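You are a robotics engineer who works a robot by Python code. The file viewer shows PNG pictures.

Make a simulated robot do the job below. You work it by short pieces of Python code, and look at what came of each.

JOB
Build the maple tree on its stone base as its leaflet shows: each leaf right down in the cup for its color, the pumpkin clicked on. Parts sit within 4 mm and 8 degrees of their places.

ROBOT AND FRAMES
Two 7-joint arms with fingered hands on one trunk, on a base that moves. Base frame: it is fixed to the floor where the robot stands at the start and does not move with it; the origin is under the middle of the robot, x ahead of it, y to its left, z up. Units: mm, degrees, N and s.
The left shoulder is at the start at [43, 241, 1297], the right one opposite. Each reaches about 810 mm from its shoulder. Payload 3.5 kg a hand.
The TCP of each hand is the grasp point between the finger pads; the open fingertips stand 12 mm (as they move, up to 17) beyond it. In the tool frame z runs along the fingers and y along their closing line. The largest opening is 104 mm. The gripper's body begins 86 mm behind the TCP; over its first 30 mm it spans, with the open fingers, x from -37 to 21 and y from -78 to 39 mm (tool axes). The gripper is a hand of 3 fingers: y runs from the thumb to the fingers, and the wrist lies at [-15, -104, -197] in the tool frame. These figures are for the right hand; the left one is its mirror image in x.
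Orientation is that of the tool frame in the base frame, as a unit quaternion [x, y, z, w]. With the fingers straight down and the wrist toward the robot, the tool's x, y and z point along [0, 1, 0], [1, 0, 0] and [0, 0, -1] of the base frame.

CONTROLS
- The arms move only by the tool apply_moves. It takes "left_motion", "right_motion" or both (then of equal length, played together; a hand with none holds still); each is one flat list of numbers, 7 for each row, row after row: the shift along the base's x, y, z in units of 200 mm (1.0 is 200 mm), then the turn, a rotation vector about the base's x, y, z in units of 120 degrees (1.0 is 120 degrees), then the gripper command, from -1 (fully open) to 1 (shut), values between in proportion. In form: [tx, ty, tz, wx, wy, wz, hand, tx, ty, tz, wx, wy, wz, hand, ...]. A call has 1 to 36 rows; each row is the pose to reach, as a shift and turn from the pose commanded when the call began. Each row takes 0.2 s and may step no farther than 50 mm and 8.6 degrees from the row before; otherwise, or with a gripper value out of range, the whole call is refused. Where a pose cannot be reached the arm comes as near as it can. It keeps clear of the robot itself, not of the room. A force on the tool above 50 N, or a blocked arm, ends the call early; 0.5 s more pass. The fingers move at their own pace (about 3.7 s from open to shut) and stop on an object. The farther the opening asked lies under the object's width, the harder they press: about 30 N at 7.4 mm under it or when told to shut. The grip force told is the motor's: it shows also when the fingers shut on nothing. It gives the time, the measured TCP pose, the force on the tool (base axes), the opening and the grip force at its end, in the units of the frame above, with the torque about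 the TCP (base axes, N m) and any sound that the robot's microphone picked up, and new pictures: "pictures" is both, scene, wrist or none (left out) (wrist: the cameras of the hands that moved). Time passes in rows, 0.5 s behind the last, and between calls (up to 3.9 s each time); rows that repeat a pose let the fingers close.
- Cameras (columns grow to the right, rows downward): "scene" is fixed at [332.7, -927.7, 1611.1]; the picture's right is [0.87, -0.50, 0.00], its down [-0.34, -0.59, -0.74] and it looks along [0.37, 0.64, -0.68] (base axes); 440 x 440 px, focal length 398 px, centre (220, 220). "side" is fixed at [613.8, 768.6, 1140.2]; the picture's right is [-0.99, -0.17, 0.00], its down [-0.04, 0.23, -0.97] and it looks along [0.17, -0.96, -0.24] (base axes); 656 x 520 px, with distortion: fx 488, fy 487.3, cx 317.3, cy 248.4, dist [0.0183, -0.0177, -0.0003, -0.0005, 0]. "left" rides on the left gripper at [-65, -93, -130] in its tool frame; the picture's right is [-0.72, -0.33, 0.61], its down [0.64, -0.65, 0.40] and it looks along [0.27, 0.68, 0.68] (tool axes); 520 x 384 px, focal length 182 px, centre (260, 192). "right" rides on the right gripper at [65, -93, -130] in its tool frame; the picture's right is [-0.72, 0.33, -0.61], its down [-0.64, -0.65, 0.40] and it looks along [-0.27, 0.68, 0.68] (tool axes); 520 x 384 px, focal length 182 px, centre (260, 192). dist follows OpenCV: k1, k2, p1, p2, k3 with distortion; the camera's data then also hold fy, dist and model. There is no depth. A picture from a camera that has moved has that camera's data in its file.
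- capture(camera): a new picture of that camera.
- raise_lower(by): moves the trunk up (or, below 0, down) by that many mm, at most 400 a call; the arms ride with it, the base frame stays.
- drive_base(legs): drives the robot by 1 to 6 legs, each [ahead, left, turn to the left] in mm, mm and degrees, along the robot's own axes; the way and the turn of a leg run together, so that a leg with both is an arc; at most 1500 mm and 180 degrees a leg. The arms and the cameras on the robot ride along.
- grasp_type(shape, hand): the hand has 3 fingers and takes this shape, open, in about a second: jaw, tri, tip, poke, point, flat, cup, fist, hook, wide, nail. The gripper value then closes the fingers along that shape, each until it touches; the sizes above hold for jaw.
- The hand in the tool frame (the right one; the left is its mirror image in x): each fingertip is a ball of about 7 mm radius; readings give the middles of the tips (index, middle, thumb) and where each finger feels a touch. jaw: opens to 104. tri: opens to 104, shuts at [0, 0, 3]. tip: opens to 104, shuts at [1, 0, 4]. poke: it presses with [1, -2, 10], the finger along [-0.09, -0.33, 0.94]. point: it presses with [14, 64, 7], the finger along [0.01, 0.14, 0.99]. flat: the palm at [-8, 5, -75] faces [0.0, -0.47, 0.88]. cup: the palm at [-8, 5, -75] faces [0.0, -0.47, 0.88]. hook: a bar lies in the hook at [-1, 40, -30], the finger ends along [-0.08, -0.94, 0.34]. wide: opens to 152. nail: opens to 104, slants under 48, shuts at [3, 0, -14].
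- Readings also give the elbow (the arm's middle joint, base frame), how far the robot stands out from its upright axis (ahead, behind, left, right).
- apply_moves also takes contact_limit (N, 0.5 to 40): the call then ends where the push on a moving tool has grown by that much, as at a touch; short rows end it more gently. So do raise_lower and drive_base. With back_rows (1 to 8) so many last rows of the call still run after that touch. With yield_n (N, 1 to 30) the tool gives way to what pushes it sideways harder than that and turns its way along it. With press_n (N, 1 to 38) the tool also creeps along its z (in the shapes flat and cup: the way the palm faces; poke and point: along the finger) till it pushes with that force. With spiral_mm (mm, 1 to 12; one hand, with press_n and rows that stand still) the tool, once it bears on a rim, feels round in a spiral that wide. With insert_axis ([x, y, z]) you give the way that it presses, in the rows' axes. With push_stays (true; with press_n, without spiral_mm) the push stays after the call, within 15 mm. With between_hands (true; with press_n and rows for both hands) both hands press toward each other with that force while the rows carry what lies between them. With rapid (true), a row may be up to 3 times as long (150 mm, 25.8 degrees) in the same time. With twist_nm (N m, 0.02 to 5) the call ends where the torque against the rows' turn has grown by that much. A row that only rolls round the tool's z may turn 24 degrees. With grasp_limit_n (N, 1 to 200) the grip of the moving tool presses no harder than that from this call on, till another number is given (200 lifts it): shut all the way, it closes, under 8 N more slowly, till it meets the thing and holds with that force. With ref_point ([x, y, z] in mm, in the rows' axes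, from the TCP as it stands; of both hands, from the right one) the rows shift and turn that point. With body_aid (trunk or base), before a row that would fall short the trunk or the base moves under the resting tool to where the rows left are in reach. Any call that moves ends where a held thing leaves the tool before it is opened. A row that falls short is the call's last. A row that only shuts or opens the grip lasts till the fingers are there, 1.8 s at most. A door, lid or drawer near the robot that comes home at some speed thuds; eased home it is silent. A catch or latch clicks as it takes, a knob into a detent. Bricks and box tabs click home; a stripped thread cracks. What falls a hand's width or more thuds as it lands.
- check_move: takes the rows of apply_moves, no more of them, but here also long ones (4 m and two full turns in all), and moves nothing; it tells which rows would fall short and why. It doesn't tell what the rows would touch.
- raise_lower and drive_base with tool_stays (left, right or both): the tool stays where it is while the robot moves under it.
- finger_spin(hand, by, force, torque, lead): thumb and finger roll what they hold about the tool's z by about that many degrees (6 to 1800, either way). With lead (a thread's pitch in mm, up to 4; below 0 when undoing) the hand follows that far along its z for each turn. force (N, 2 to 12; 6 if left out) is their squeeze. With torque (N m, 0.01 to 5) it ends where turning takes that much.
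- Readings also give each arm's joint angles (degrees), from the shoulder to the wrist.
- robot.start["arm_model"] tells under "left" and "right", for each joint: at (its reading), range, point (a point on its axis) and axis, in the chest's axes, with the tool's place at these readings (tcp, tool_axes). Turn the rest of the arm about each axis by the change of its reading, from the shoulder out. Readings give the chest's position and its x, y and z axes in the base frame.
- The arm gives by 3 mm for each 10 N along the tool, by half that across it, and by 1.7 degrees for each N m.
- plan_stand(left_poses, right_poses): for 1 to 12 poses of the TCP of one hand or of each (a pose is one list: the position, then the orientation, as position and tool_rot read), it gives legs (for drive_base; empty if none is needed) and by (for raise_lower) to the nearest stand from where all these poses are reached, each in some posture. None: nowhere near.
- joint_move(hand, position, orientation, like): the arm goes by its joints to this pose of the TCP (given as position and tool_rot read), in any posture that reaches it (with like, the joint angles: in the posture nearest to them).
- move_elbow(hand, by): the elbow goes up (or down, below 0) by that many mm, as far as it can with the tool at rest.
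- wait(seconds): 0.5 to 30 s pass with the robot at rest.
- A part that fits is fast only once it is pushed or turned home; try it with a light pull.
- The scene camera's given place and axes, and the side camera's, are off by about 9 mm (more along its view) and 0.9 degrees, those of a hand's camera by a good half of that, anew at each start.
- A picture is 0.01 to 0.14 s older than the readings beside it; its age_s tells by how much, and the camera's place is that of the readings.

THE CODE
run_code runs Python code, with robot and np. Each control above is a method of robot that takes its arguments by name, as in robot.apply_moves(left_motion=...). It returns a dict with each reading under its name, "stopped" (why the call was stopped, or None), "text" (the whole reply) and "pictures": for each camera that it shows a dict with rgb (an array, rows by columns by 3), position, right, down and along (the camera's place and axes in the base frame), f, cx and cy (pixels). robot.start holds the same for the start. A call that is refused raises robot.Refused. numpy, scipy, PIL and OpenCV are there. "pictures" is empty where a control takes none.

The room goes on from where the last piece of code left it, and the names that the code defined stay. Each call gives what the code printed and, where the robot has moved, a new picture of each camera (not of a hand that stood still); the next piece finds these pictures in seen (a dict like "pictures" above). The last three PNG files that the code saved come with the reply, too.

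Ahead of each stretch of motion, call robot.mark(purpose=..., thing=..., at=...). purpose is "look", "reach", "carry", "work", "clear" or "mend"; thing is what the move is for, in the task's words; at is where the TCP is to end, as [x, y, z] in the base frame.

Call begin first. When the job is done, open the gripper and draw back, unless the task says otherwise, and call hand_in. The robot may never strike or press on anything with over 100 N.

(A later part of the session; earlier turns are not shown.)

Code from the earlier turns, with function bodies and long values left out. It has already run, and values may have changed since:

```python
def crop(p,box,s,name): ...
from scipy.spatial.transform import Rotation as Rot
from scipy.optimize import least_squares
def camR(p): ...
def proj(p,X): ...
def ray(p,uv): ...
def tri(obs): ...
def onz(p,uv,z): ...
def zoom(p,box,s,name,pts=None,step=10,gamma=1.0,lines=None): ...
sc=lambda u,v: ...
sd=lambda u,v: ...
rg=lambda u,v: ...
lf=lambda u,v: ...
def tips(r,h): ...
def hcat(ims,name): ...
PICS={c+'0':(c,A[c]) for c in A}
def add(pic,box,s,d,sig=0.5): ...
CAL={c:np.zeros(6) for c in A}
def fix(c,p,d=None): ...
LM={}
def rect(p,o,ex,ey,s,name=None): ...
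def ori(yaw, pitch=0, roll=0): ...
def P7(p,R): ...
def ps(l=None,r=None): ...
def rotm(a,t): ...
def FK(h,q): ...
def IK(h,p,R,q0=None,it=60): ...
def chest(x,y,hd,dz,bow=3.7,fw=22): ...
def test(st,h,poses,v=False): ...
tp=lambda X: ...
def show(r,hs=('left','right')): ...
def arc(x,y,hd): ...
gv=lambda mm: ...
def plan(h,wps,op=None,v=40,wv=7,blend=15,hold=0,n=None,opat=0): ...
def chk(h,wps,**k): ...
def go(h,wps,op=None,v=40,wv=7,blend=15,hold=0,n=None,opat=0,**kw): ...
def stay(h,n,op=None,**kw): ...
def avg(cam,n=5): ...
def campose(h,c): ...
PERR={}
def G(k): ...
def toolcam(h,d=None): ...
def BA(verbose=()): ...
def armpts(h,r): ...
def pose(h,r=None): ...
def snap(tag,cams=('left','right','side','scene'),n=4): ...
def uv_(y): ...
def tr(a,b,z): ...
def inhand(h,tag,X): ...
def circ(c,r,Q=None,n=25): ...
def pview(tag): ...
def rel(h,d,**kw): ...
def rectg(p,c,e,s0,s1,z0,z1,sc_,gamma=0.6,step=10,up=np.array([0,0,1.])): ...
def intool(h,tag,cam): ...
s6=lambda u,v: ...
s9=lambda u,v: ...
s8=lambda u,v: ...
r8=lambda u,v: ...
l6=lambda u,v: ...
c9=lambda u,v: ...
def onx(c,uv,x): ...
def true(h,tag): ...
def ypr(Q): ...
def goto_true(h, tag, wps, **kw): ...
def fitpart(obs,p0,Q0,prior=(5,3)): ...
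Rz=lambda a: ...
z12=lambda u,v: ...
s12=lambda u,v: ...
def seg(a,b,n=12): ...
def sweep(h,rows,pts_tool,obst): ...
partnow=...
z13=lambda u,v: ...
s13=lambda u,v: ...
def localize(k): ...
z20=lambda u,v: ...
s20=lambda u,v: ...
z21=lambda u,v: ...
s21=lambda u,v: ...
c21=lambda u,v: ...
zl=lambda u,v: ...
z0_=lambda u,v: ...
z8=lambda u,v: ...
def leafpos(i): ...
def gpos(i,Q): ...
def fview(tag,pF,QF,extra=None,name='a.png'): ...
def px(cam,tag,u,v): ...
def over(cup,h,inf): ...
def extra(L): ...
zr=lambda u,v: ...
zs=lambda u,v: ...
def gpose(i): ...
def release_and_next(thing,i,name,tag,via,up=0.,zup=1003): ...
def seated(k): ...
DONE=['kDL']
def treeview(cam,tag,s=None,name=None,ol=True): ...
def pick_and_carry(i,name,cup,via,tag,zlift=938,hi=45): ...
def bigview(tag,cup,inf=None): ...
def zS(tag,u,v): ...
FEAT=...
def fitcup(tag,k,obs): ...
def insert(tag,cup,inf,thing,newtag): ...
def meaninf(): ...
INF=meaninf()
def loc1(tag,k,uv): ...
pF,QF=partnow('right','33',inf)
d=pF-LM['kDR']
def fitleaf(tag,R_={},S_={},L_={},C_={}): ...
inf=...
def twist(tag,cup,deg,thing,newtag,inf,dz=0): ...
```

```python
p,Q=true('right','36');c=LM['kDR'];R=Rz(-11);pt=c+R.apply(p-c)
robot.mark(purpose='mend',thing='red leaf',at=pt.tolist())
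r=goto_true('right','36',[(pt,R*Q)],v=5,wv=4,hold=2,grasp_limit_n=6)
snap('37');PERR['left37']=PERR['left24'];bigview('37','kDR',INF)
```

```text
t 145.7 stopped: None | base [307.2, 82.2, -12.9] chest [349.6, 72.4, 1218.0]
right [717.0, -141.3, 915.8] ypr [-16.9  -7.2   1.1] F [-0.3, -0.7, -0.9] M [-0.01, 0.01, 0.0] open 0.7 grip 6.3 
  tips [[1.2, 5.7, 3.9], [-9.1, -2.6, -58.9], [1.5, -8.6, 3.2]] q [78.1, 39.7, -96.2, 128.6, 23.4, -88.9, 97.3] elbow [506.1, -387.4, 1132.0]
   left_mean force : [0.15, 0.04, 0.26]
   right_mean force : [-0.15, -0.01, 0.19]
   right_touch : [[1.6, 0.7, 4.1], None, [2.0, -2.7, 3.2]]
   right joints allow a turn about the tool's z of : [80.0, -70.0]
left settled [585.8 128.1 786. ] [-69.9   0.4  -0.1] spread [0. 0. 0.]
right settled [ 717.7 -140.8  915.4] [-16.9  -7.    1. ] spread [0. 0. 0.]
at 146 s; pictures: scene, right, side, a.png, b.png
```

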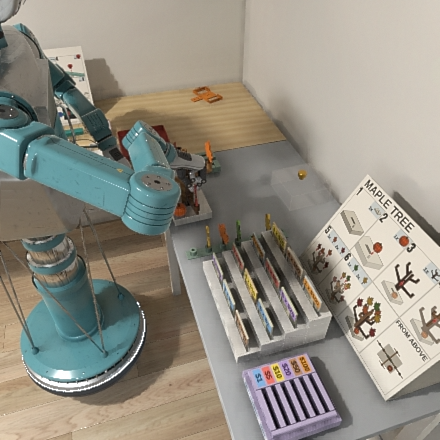

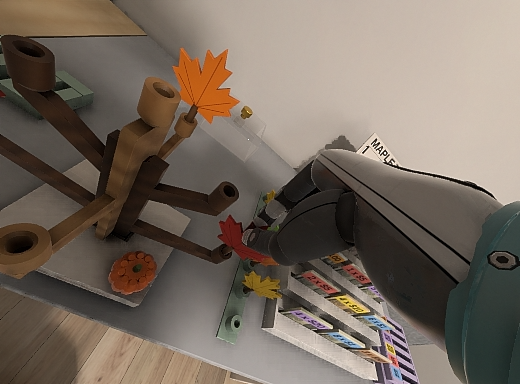

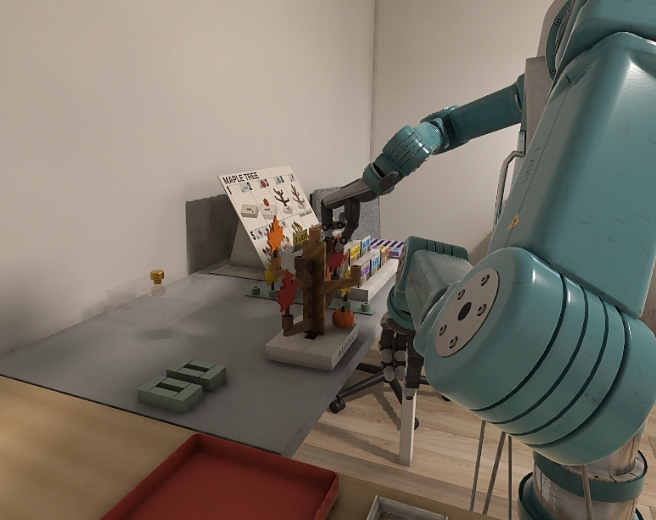

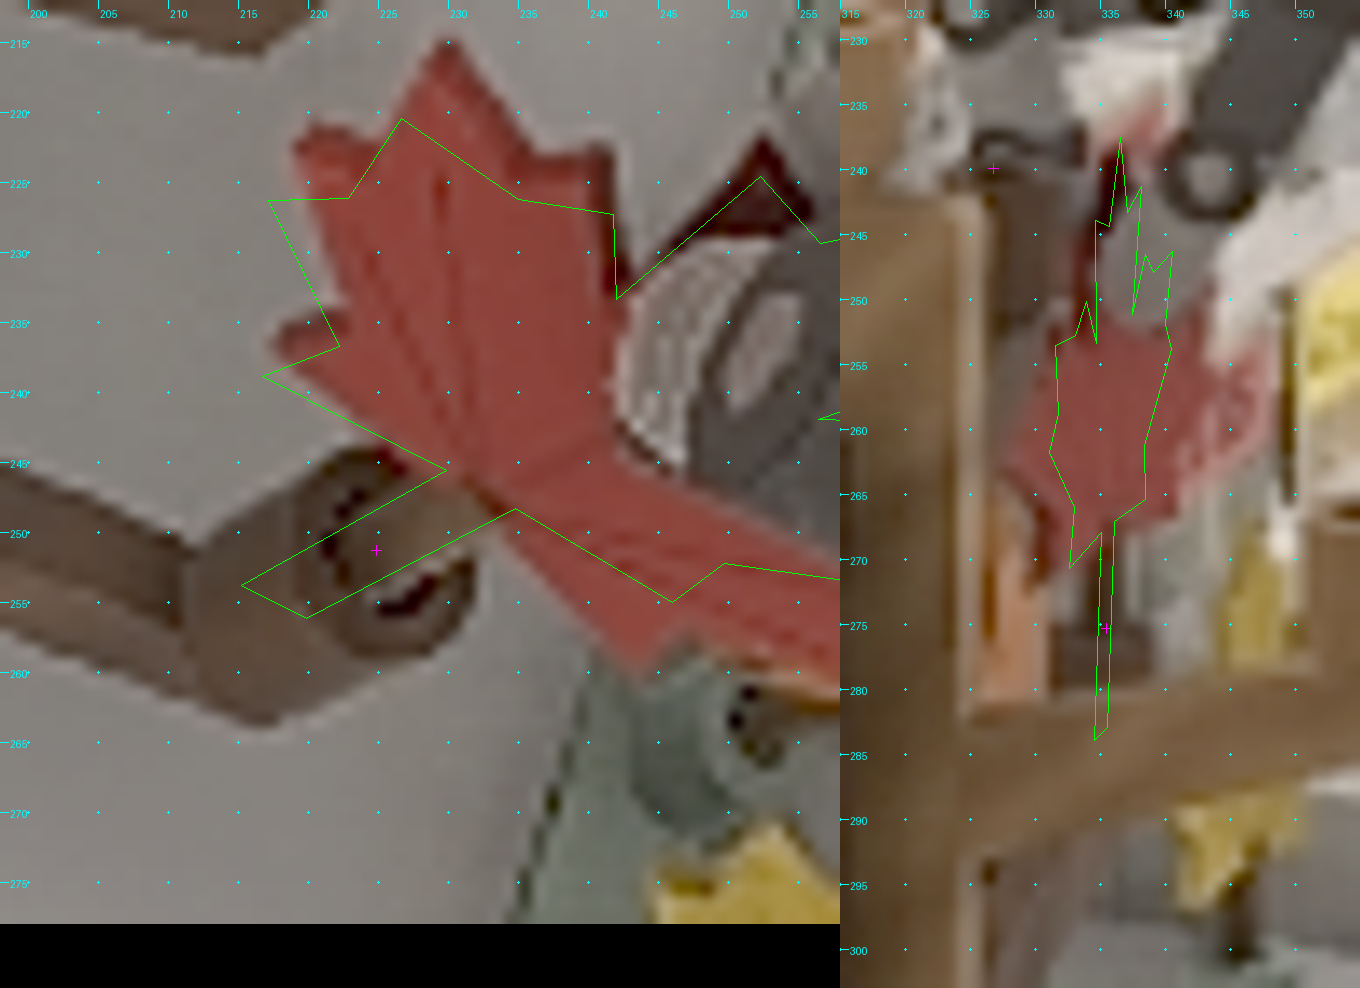

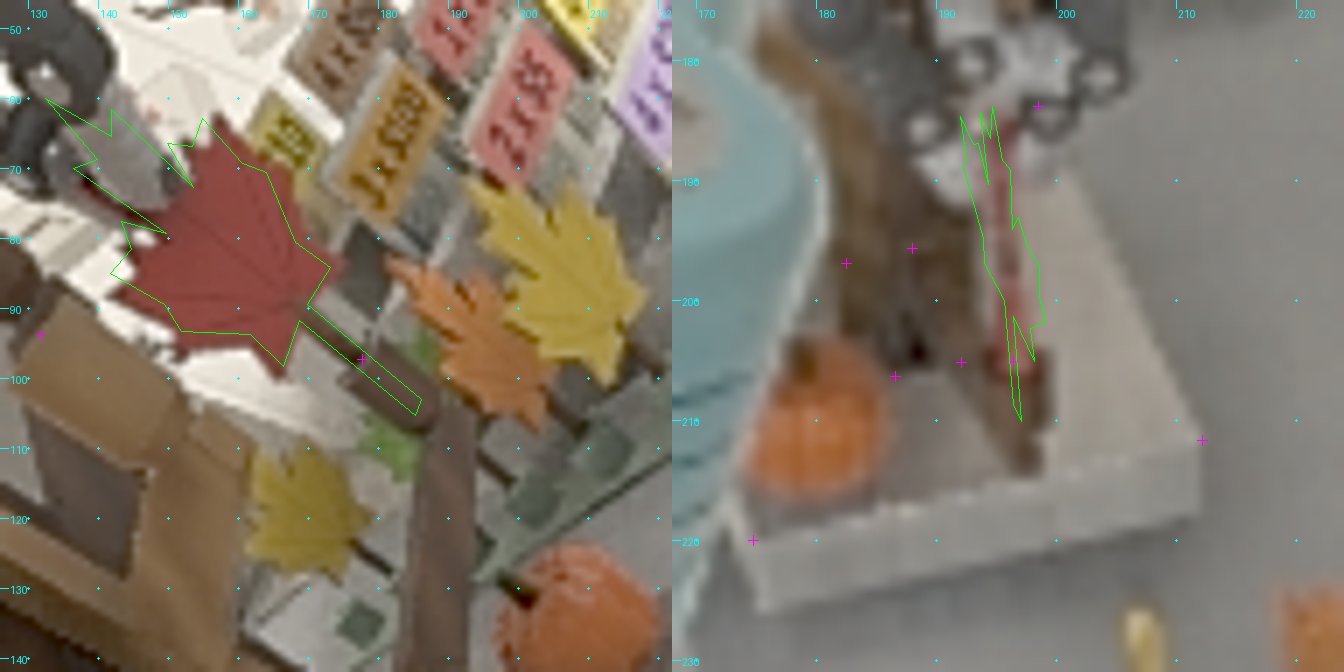

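```python
p,Q=true('right','37');c=LM['kDR'];R=Rz(10);pt=c+R.apply(p-c)
robot.mark(purpose='mend',thing='red leaf',at=pt.tolist())
r=goto_true('right','37',[(pt,R*Q)],v=5,wv=2.5)
snap('38');PERR['left38']=PERR['left24'];bigview('38','kDR',inf)
```

```text
t 147.3 stopped: None | base [307.2, 82.2, -12.9] chest [348.1, 72.0, 1218.3]
right [716.9, -141.1, 915.7] ypr [-7.  -7.1  0.9] F [-0.6, -0.7, -0.1] M [0.01, -0.01, 0.0] open 0.7 grip 6.2 
  tips [[1.2, 5.7, 3.9], [-9.1, -2.6, -58.9], [1.6, -8.7, 3.2]] q [80.2, 43.9, -98.5, 129.4, 23.4, -78.2, 89.9] elbow [491.7, -399.6, 1146.1]
   right_touch : [[1.8, 0.6, 3.6], None, [1.2, -2.7, 3.2]]
   right joints allow a turn about the tool's z of : [90.0, -60.0]
left settled [585.8 128.1 786. ] [-69.9   0.4  -0.1] spread [0. 0. 0.]
right settled [ 717.4 -140.8  912.7] [-7.1 -7.   0.9] spread [0. 0. 0.]
at 148 s; pictures: scene, right, side, a.png, b.png
```

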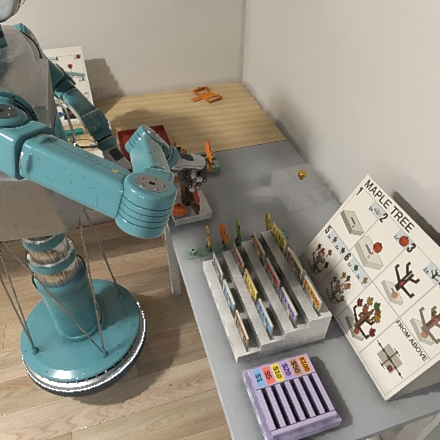

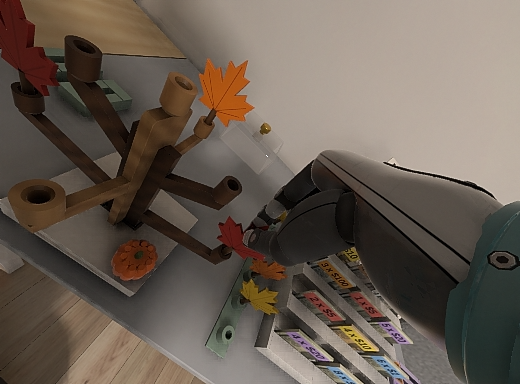

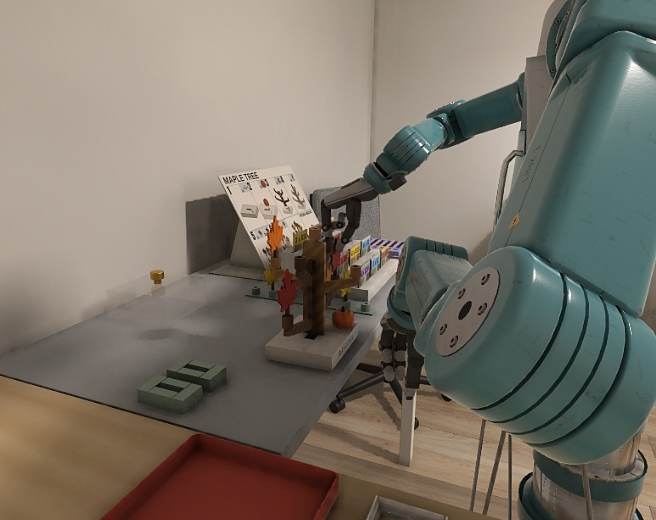

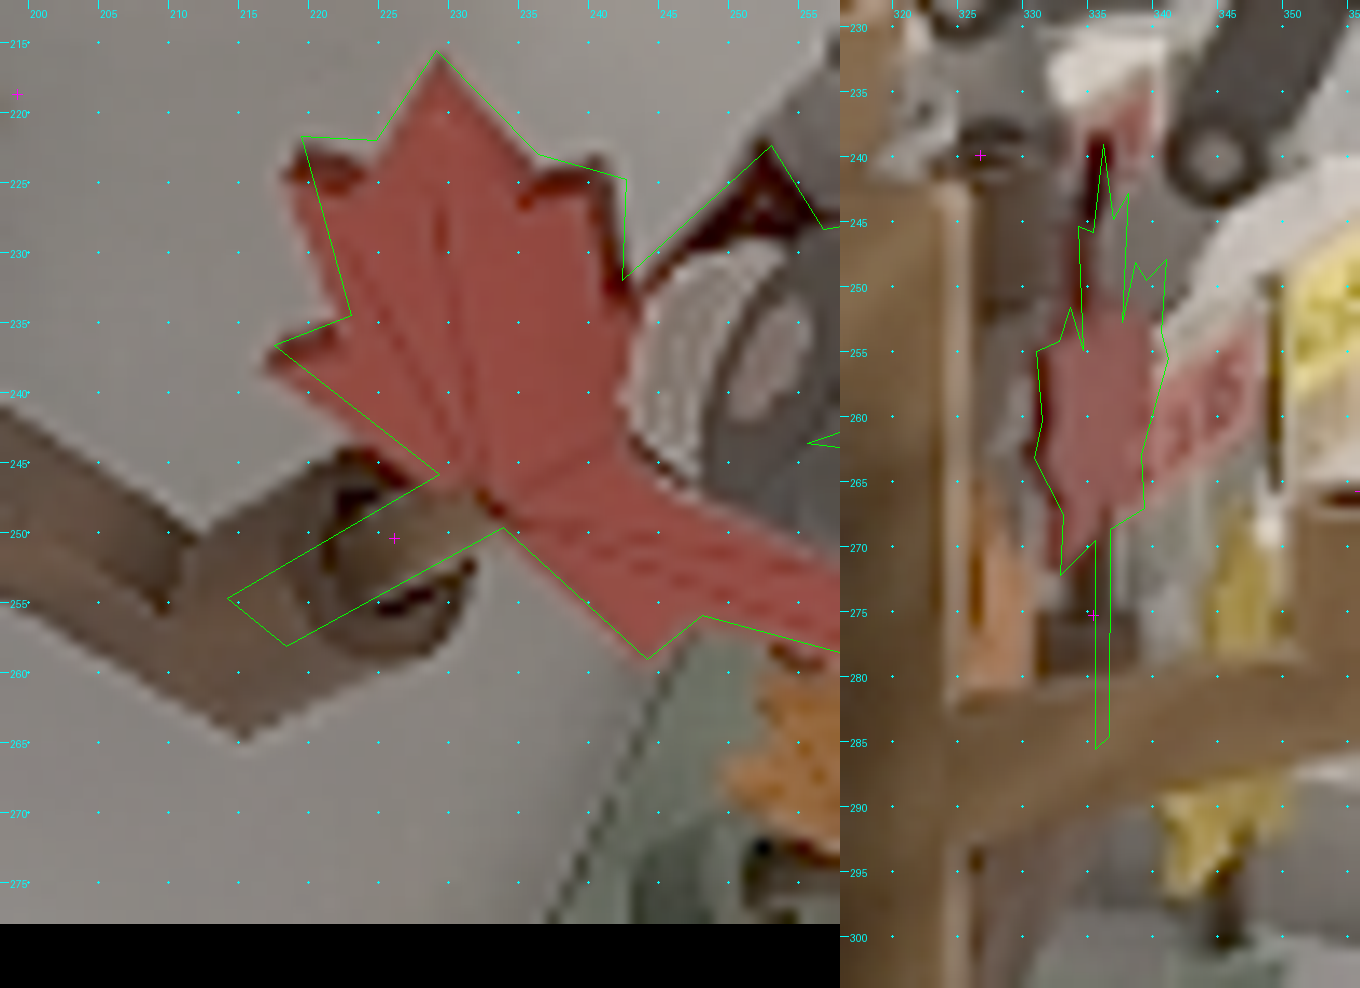

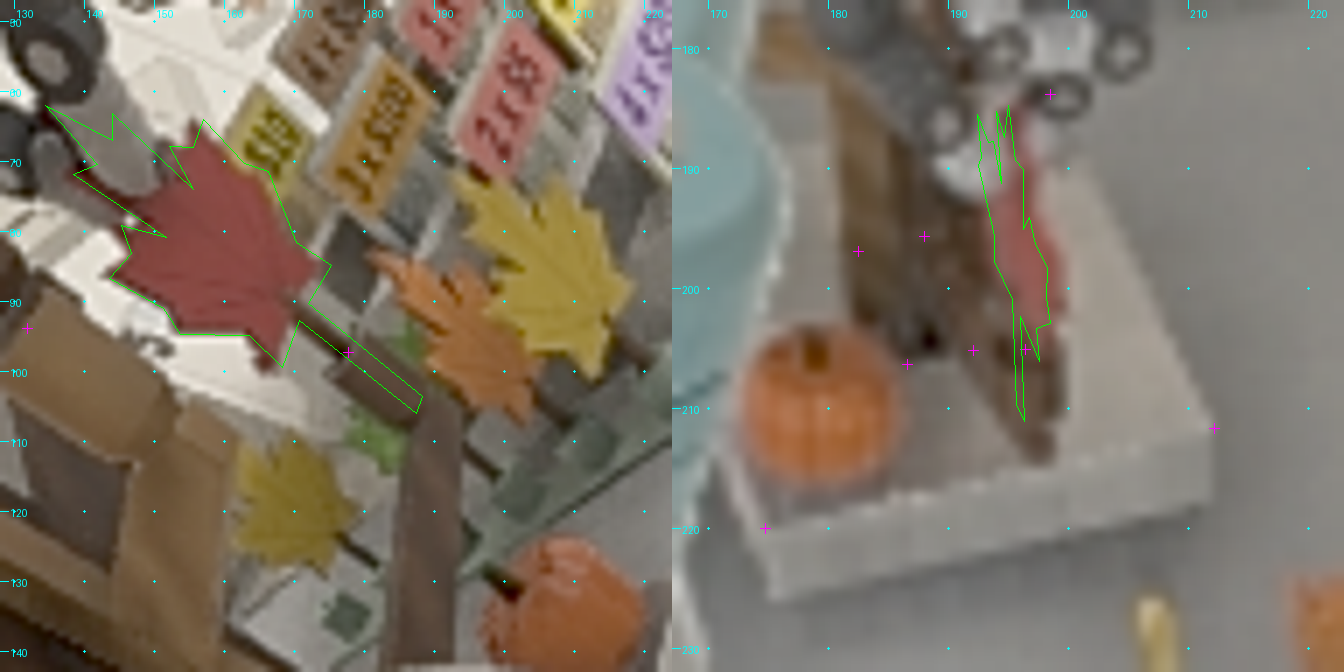

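```python
INF=(np.array([-1.5,-9.3,80.]),ori(0).inv()*Rot.from_euler('ZYX',[2,6,-0.6],degrees=True));DONE.append('kDR')
r=release_and_next('red leaf',3,'orange leaf','39',[(np.array([742,-222,960.]),None)],zup=968)
hcat([treeview('left','39',4),treeview('scene','39',7)],'b.png')
```

```text
every row is in reach
right fingertips at the last pose, as now bent (base frame): [[757.0, -242.0, 831.0], [740.0, -251.0, 893.0], [742.0, -240.0, 830.0]]
t 149.8 stopped: None | base [307.2, 82.2, -12.9] chest [348.2, 71.9, 1218.2]
right [717.1, -141.4, 915.8] ypr [-7.  -7.1  0.9] F [0.1, 0.3, -0.2] M [-0.03, 0.0, 0.0] open 19.1 grip 0.2 
  tips [[0.3, 17.7, 4.5], [-9.2, -3.2, -48.7], [0.3, -17.7, 2.8]] q [80.2, 43.9, -98.5, 129.4, 23.5, -78.3, 89.9] elbow [491.7, -399.6, 1146.1]
   left_mean force : [-0.11, -0.04, -0.1]
   right_mean force : [0.14, -0.05, -0.04]
   right joints allow a turn about the tool's z of : [90.0, -60.0]
t 151.9 stopped: None | base [307.2, 82.2, -12.9] chest [348.3, 71.9, 1218.1]
right [751.5, -240.4, 865.6] ypr [-5.  -5.9  0.7] F [-0.1, 0.5, 0.5] M [0.01, 0.03, -0.04] open 19.1 grip 0.0 
  tips [[0.3, 17.7, 4.5], [-8.5, -3.8, -47.1], [0.3, -17.7, 2.8]] q [76.9, 55.2, -99.1, 114.4, 24.4, -53.1, 76.9] elbow [436.9, -430.4, 1145.5]
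   right joints allow a turn about the tool's z of : [130.0, -40.0]
left settled [586.  128.2 786.1] [-69.9   0.4  -0. ] spread [0. 0. 0.]
right settled [ 750.7 -240.7  862.8] [-4.9 -5.9  0.8] spread [0. 0. 0.]
at 152 s; pictures: scene, right, side, a.png, b.png
```

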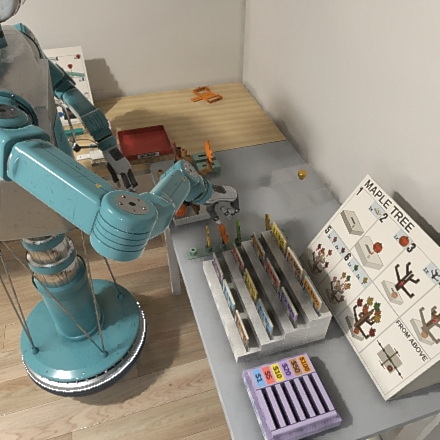

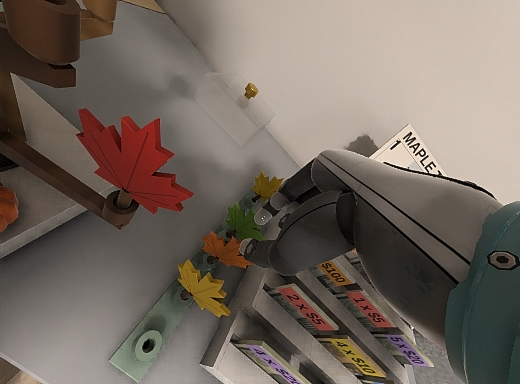

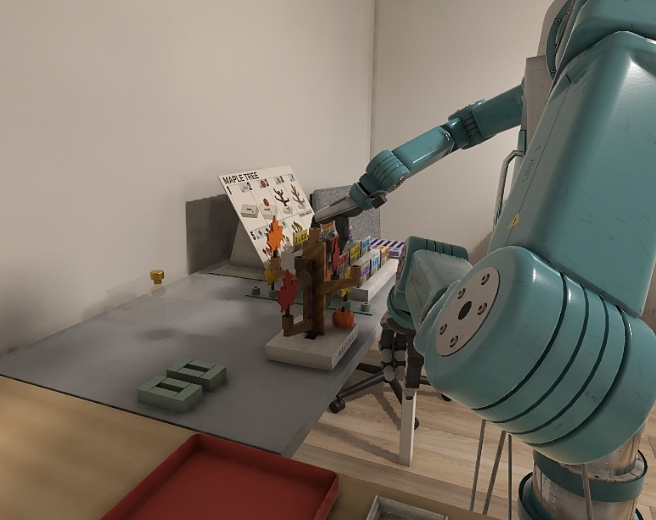

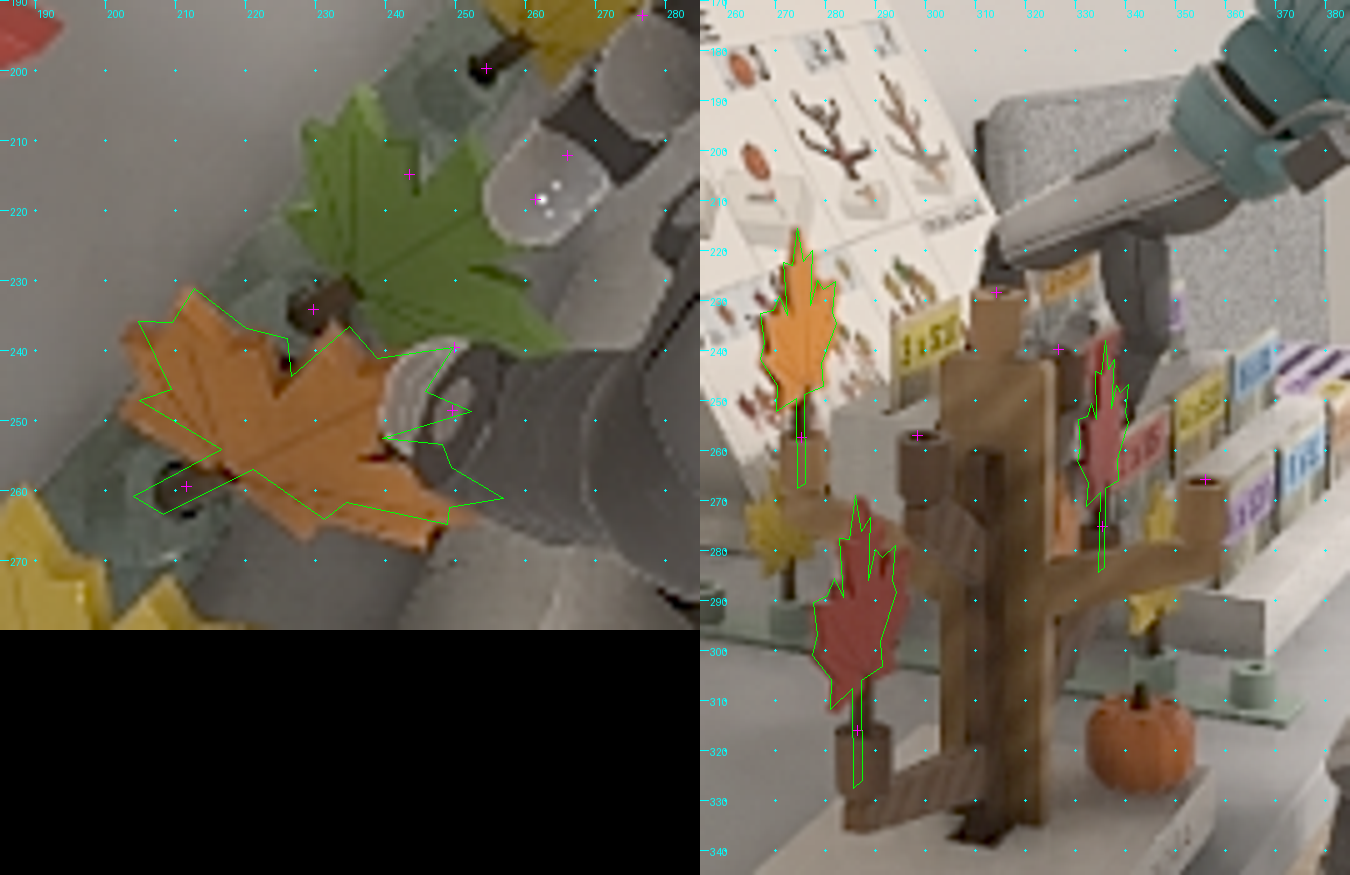

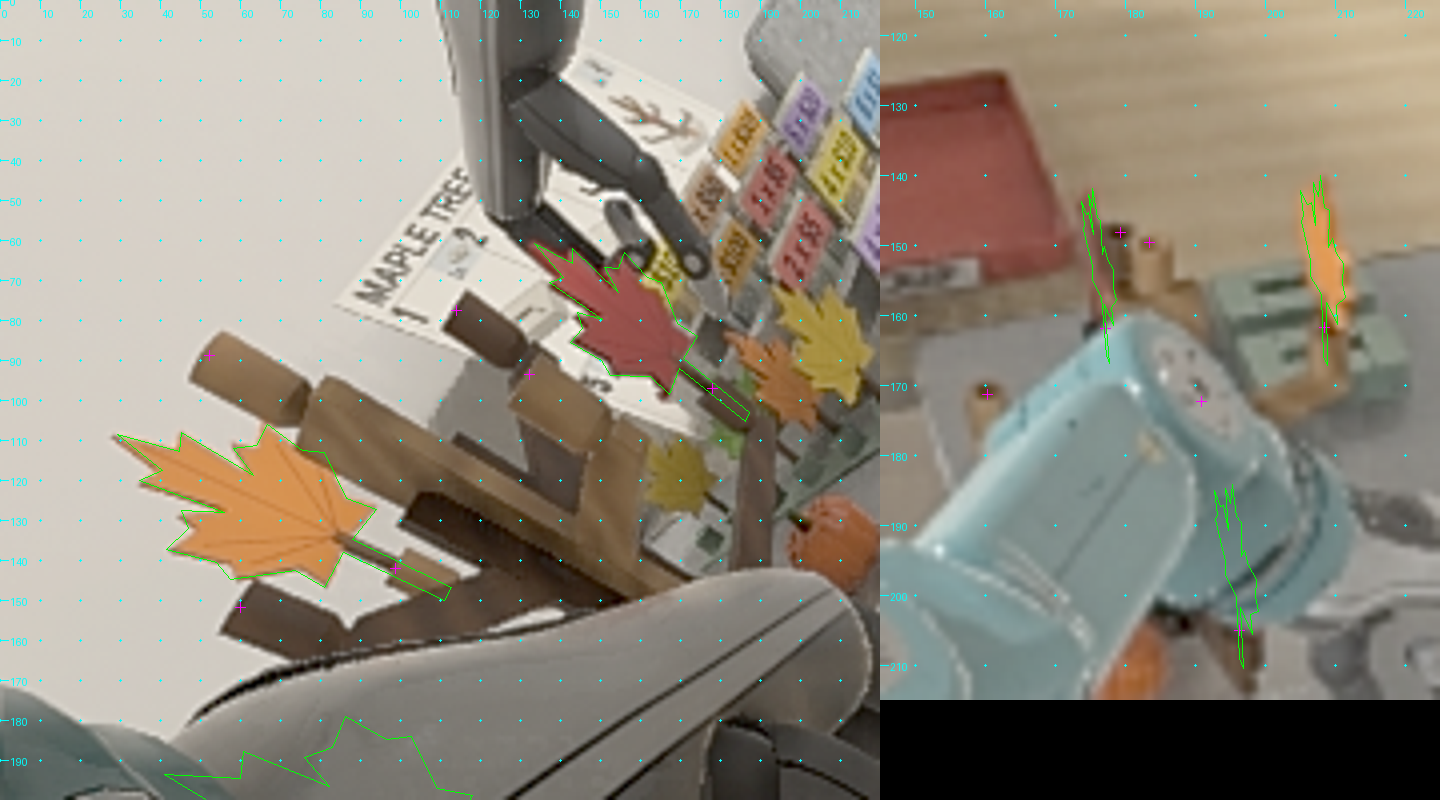

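```python
def pick_and_carry(i,name,cup,via,tag,zlift=938,hi=45):
    g,Qg=gpose(i);pt,Qt=over(LM[cup],6,INF)
    wps=[(np.array([g[0],g[1],zlift]),Qg)]+[(v,Qt) for v in via]+[(pt+[0,0,hi],Qt),(pt,Qt)]
    t=chk('right',[(g,Qg)]+wps+[(pt-[0,0,28],Qt)],blend=10,v=38);print(t[:300])
    if not t.startswith('every'): return
    robot.mark(purpose='reach',thing=name,at=g.tolist())
    r=go('right',[(g,Qg)],v=12)
    if r['stopped'] or 'right_touch' in r: print('STOP');return r
    r=stay('right',1,op=0,grasp_limit_n=7)
    tch=r.get('right_touch')
    if not tch or tch[0] is None or tch[2] is None or r['right_grip_force']<4: print('NO GRIP YET');PEND['w']=(wps,pt,name,cup,tag);return r
    return carry(wps,pt,name,cup,tag)
PEND={}
def carry(wps,pt,name,cup,tag):
    robot.mark(purpose='carry',thing=name,at=(pt-[0,0,26]).tolist())
    r=go('right',wps,blend=10,v=32)
    snap(tag);PERR['left'+tag]=PERR['left24'];bigview(tag,cup);return r
r=pick_and_carry(3,'orange leaf','kN',[tr(-68,-175,1005)],'40',zlift=955,hi=16)
```

```text
right hand would fall short: row 8, 9, 10, 11, 12 (row 8: joint 4 at its end (1 is at the shoulder); short by 9.0 mm and 0.0 degrees; another posture of the arm reaches the last pose; with body_aid the robot looks for a place from which the rows are in reach)
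right fingertips at the last pose, as no
at 152 s; pictures: scene, side
```

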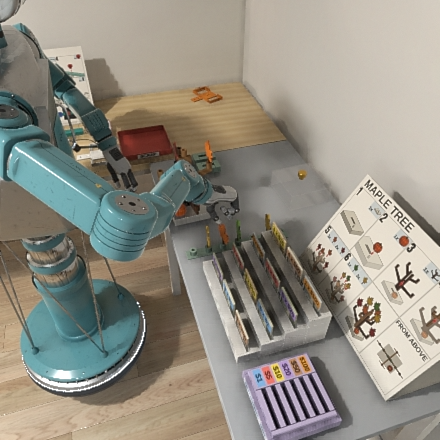

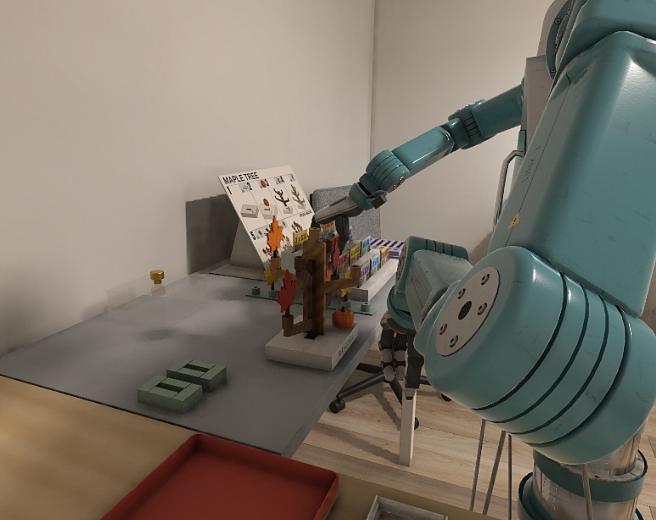

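```python
r=pick_and_carry(3,'orange leaf','kN',[tr(25,-175,1035),tr(-35,-75,1038)],'40',zlift=945,hi=24)
```

```text
every row is in reach
right fingertips at the last pose, as now bent (base frame): [[685.0, -20.0, 971.0], [657.0, -23.0, 1019.0], [651.0, -11.0, 968.0]]
t 153.2 stopped: None | base [307.2, 82.2, -12.9] chest [348.2, 71.9, 1218.1]
right [749.2, -243.7, 835.6] ypr [-5.  -6.   0.6] F [0.0, -1.0, 0.4] M [-0.01, 0.01, 0.0] open 19.1 grip 0.0 
  tips [[0.3, 17.7, 4.5], [-8.5, -3.8, -47.1], [0.3, -17.7, 2.8]] q [72.6, 54.1, -99.1, 111.1, 19.6, -50.6, 78.9] elbow [436.1, -428.3, 1131.4]
   right joints allow a turn about the tool's z of : [130.0, -40.0]
t 154.7 stopped: None | base [307.2, 82.2, -12.9] chest [348.2, 71.9, 1218.1]
right [749.2, -243.7, 835.7] ypr [-5.  -6.   0.7] F [0.0, 0.7, 0.0] M [0.01, -0.03, 0.03] open 0.0 grip 7.2 
  tips [[1.4, 4.4, 3.9], [-8.7, -4.6, -52.5], [-0.4, -9.8, 3.0]] q [72.6, 54.1, -99.1, 111.1, 19.7, -50.7, 78.9] elbow [436.1, -428.3, 1131.4]
   left_mean force : [0.07, 0.04, 0.1]
   right_mean force : [-0.1, -0.1, 0.21]
   right_touch : [[1.8, -0.3, 3.5], None, [0.1, -4.0, 2.8]]
   right joints allow a turn about the tool's z of : [130.0, -40.0]
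t 158.4 stopped: None | base [307.2, 82.2, -12.9] chest [349.1, 72.3, 1216.9]
right [667.9, -13.6, 1000.4] ypr [-14.  -6.   1.] F [-0.1, -0.8, 0.0] M [0.0, 0.0, -0.02] open 0.0 grip 6.6 
  tips [[0.9, 5.2, 3.6], [-8.5, -1.9, -58.1], [-0.4, -9.7, 3.0]] q [102.6, 12.5, -101.3, 133.2, 50.4, -101.1, 121.6] elbow [599.1, -270.0, 1240.2]
   right_touch : [[1.0, 0.4, 4.4], None, [0.0, -3.7, 2.8]]
   right joints allow a turn about the tool's z of : [60.0, -80.0]
left settled [585.9 128.2 786.2] [-69.9   0.4  -0. ] spread [0. 0. 0.]
right settled [666.  -12.5 997.7] [-13.9  -5.9   1.1] spread [0. 0. 0.]
at 158 s; pictures: scene, right, side, a.png, b.png
```

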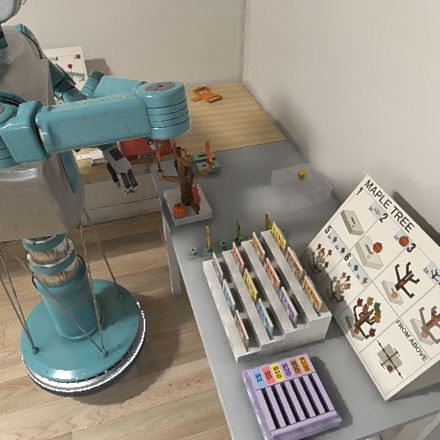

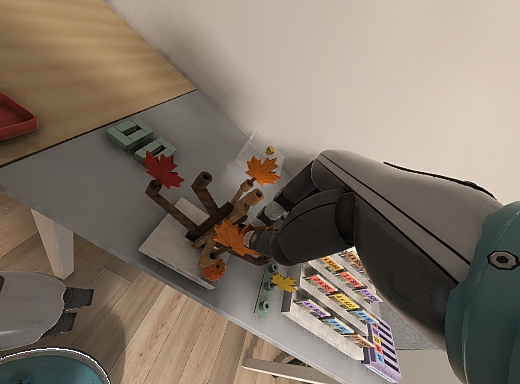

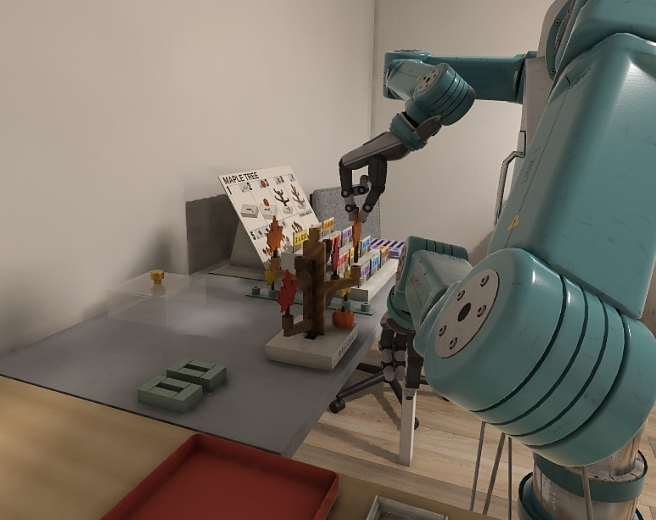

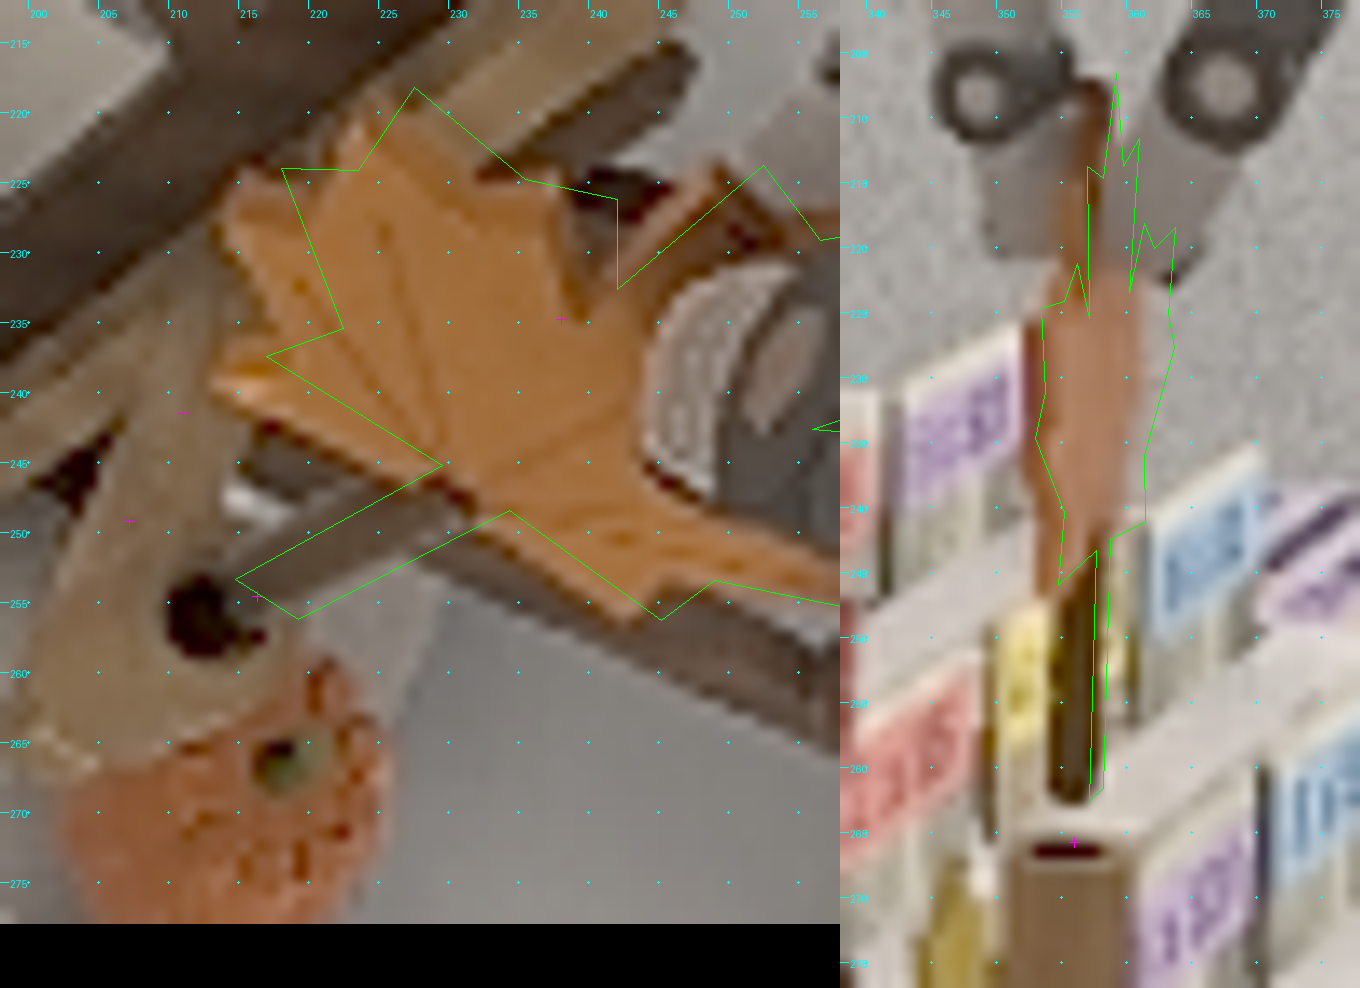

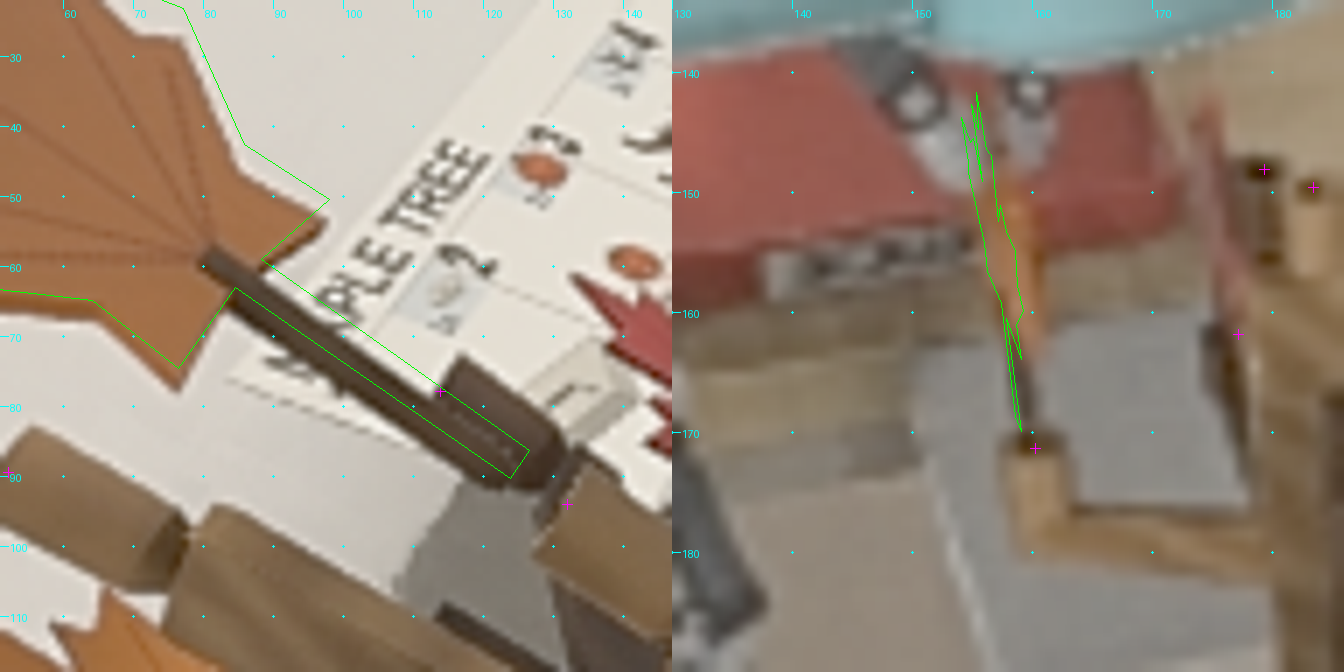

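```python
fitcup('40','kN',[('side',zS('40',1068,851)),('left',px('left','40',569,510)),('scene',px('scene','40',1035,446))])
loc1('40','kN',zr(212,615))
inf=fitleaf('40',dict(A=(372,102),B=(222,198),C=(213,370),D=(630,629),E=(714,168),S=(258,585)),dict(S=(1073,801),T=(1097,78),C=(1044,603),A=(1027,322),Cr=(1125,530)),dict(C=(179,390),Cr=(327,220)))
pF,QF=partnow('right','40',inf);d=pF-LM['kN'];print(d)
if np.linalg.norm(d[:2])<3: r=insert('40','kN',inf,'orange leaf','41')
```

```text
kN [668.3 -13.7 911.5] moved [ 0.4  0.7 -0.5]
fit [667.9 -12.6 916.2] ypr [-9.29, -0.81, -0.55] sd [0.34, 0.42, 0.2, 0.39, 0.42, 0.76] res [-1.3 -0.2  1.1 -1.8  1.8 -1.2 -0.1 -0.6 -0.5 -0.  -1.5  0.5  0.3 -0.2  0.7  0.6  0.2 -1.2  1.2 -0.2 -0.8 -0.7  1.7 -1.  -0.   0.3]
[-0.2 -8.6 82.3] [ 4.6  5.2 -1.1]
[-0.4  1.1  4.7]
stem end rel cup before [-0.4  1.1  6.7]
t 160.9 stopped: None | base [307.2, 82.2, -12.9] chest [349.0, 72.2, 1216.9]
right [669.6, -16.5, 975.1] ypr [-16.3  -4.7   1.5] F [-0.3, -0.6, 1.9] M [0.0, 0.02, 0.0] open 0.0 grip 7.3 
  tips [[0.9, 5.2, 3.6], [-8.5, -1.9, -58.1], [-0.4, -9.7, 3.0]] q [99.3, 12.3, -104.0, 131.3, 47.3, -100.7, 123.4] elbow [596.1, -270.9, 1219.8]
   right_touch : [[0.8, 1.4, 3.8], None, [-0.2, -2.5, 3.9]]
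   right joints allow a turn about the tool's z of : [50.0, -90.0]
left settled [585.8 128.2 786. ] [-69.9   0.4  -0. ] spread [0. 0. 0.]
right settled [669.8 -15.9 972.8] [-16.1  -4.8   1.5] spread [0. 0. 0.]
stem end rel cup [  0.4   0.1 -19.4]
at 161 s; pictures: scene, right, side, a.png, b.png
```

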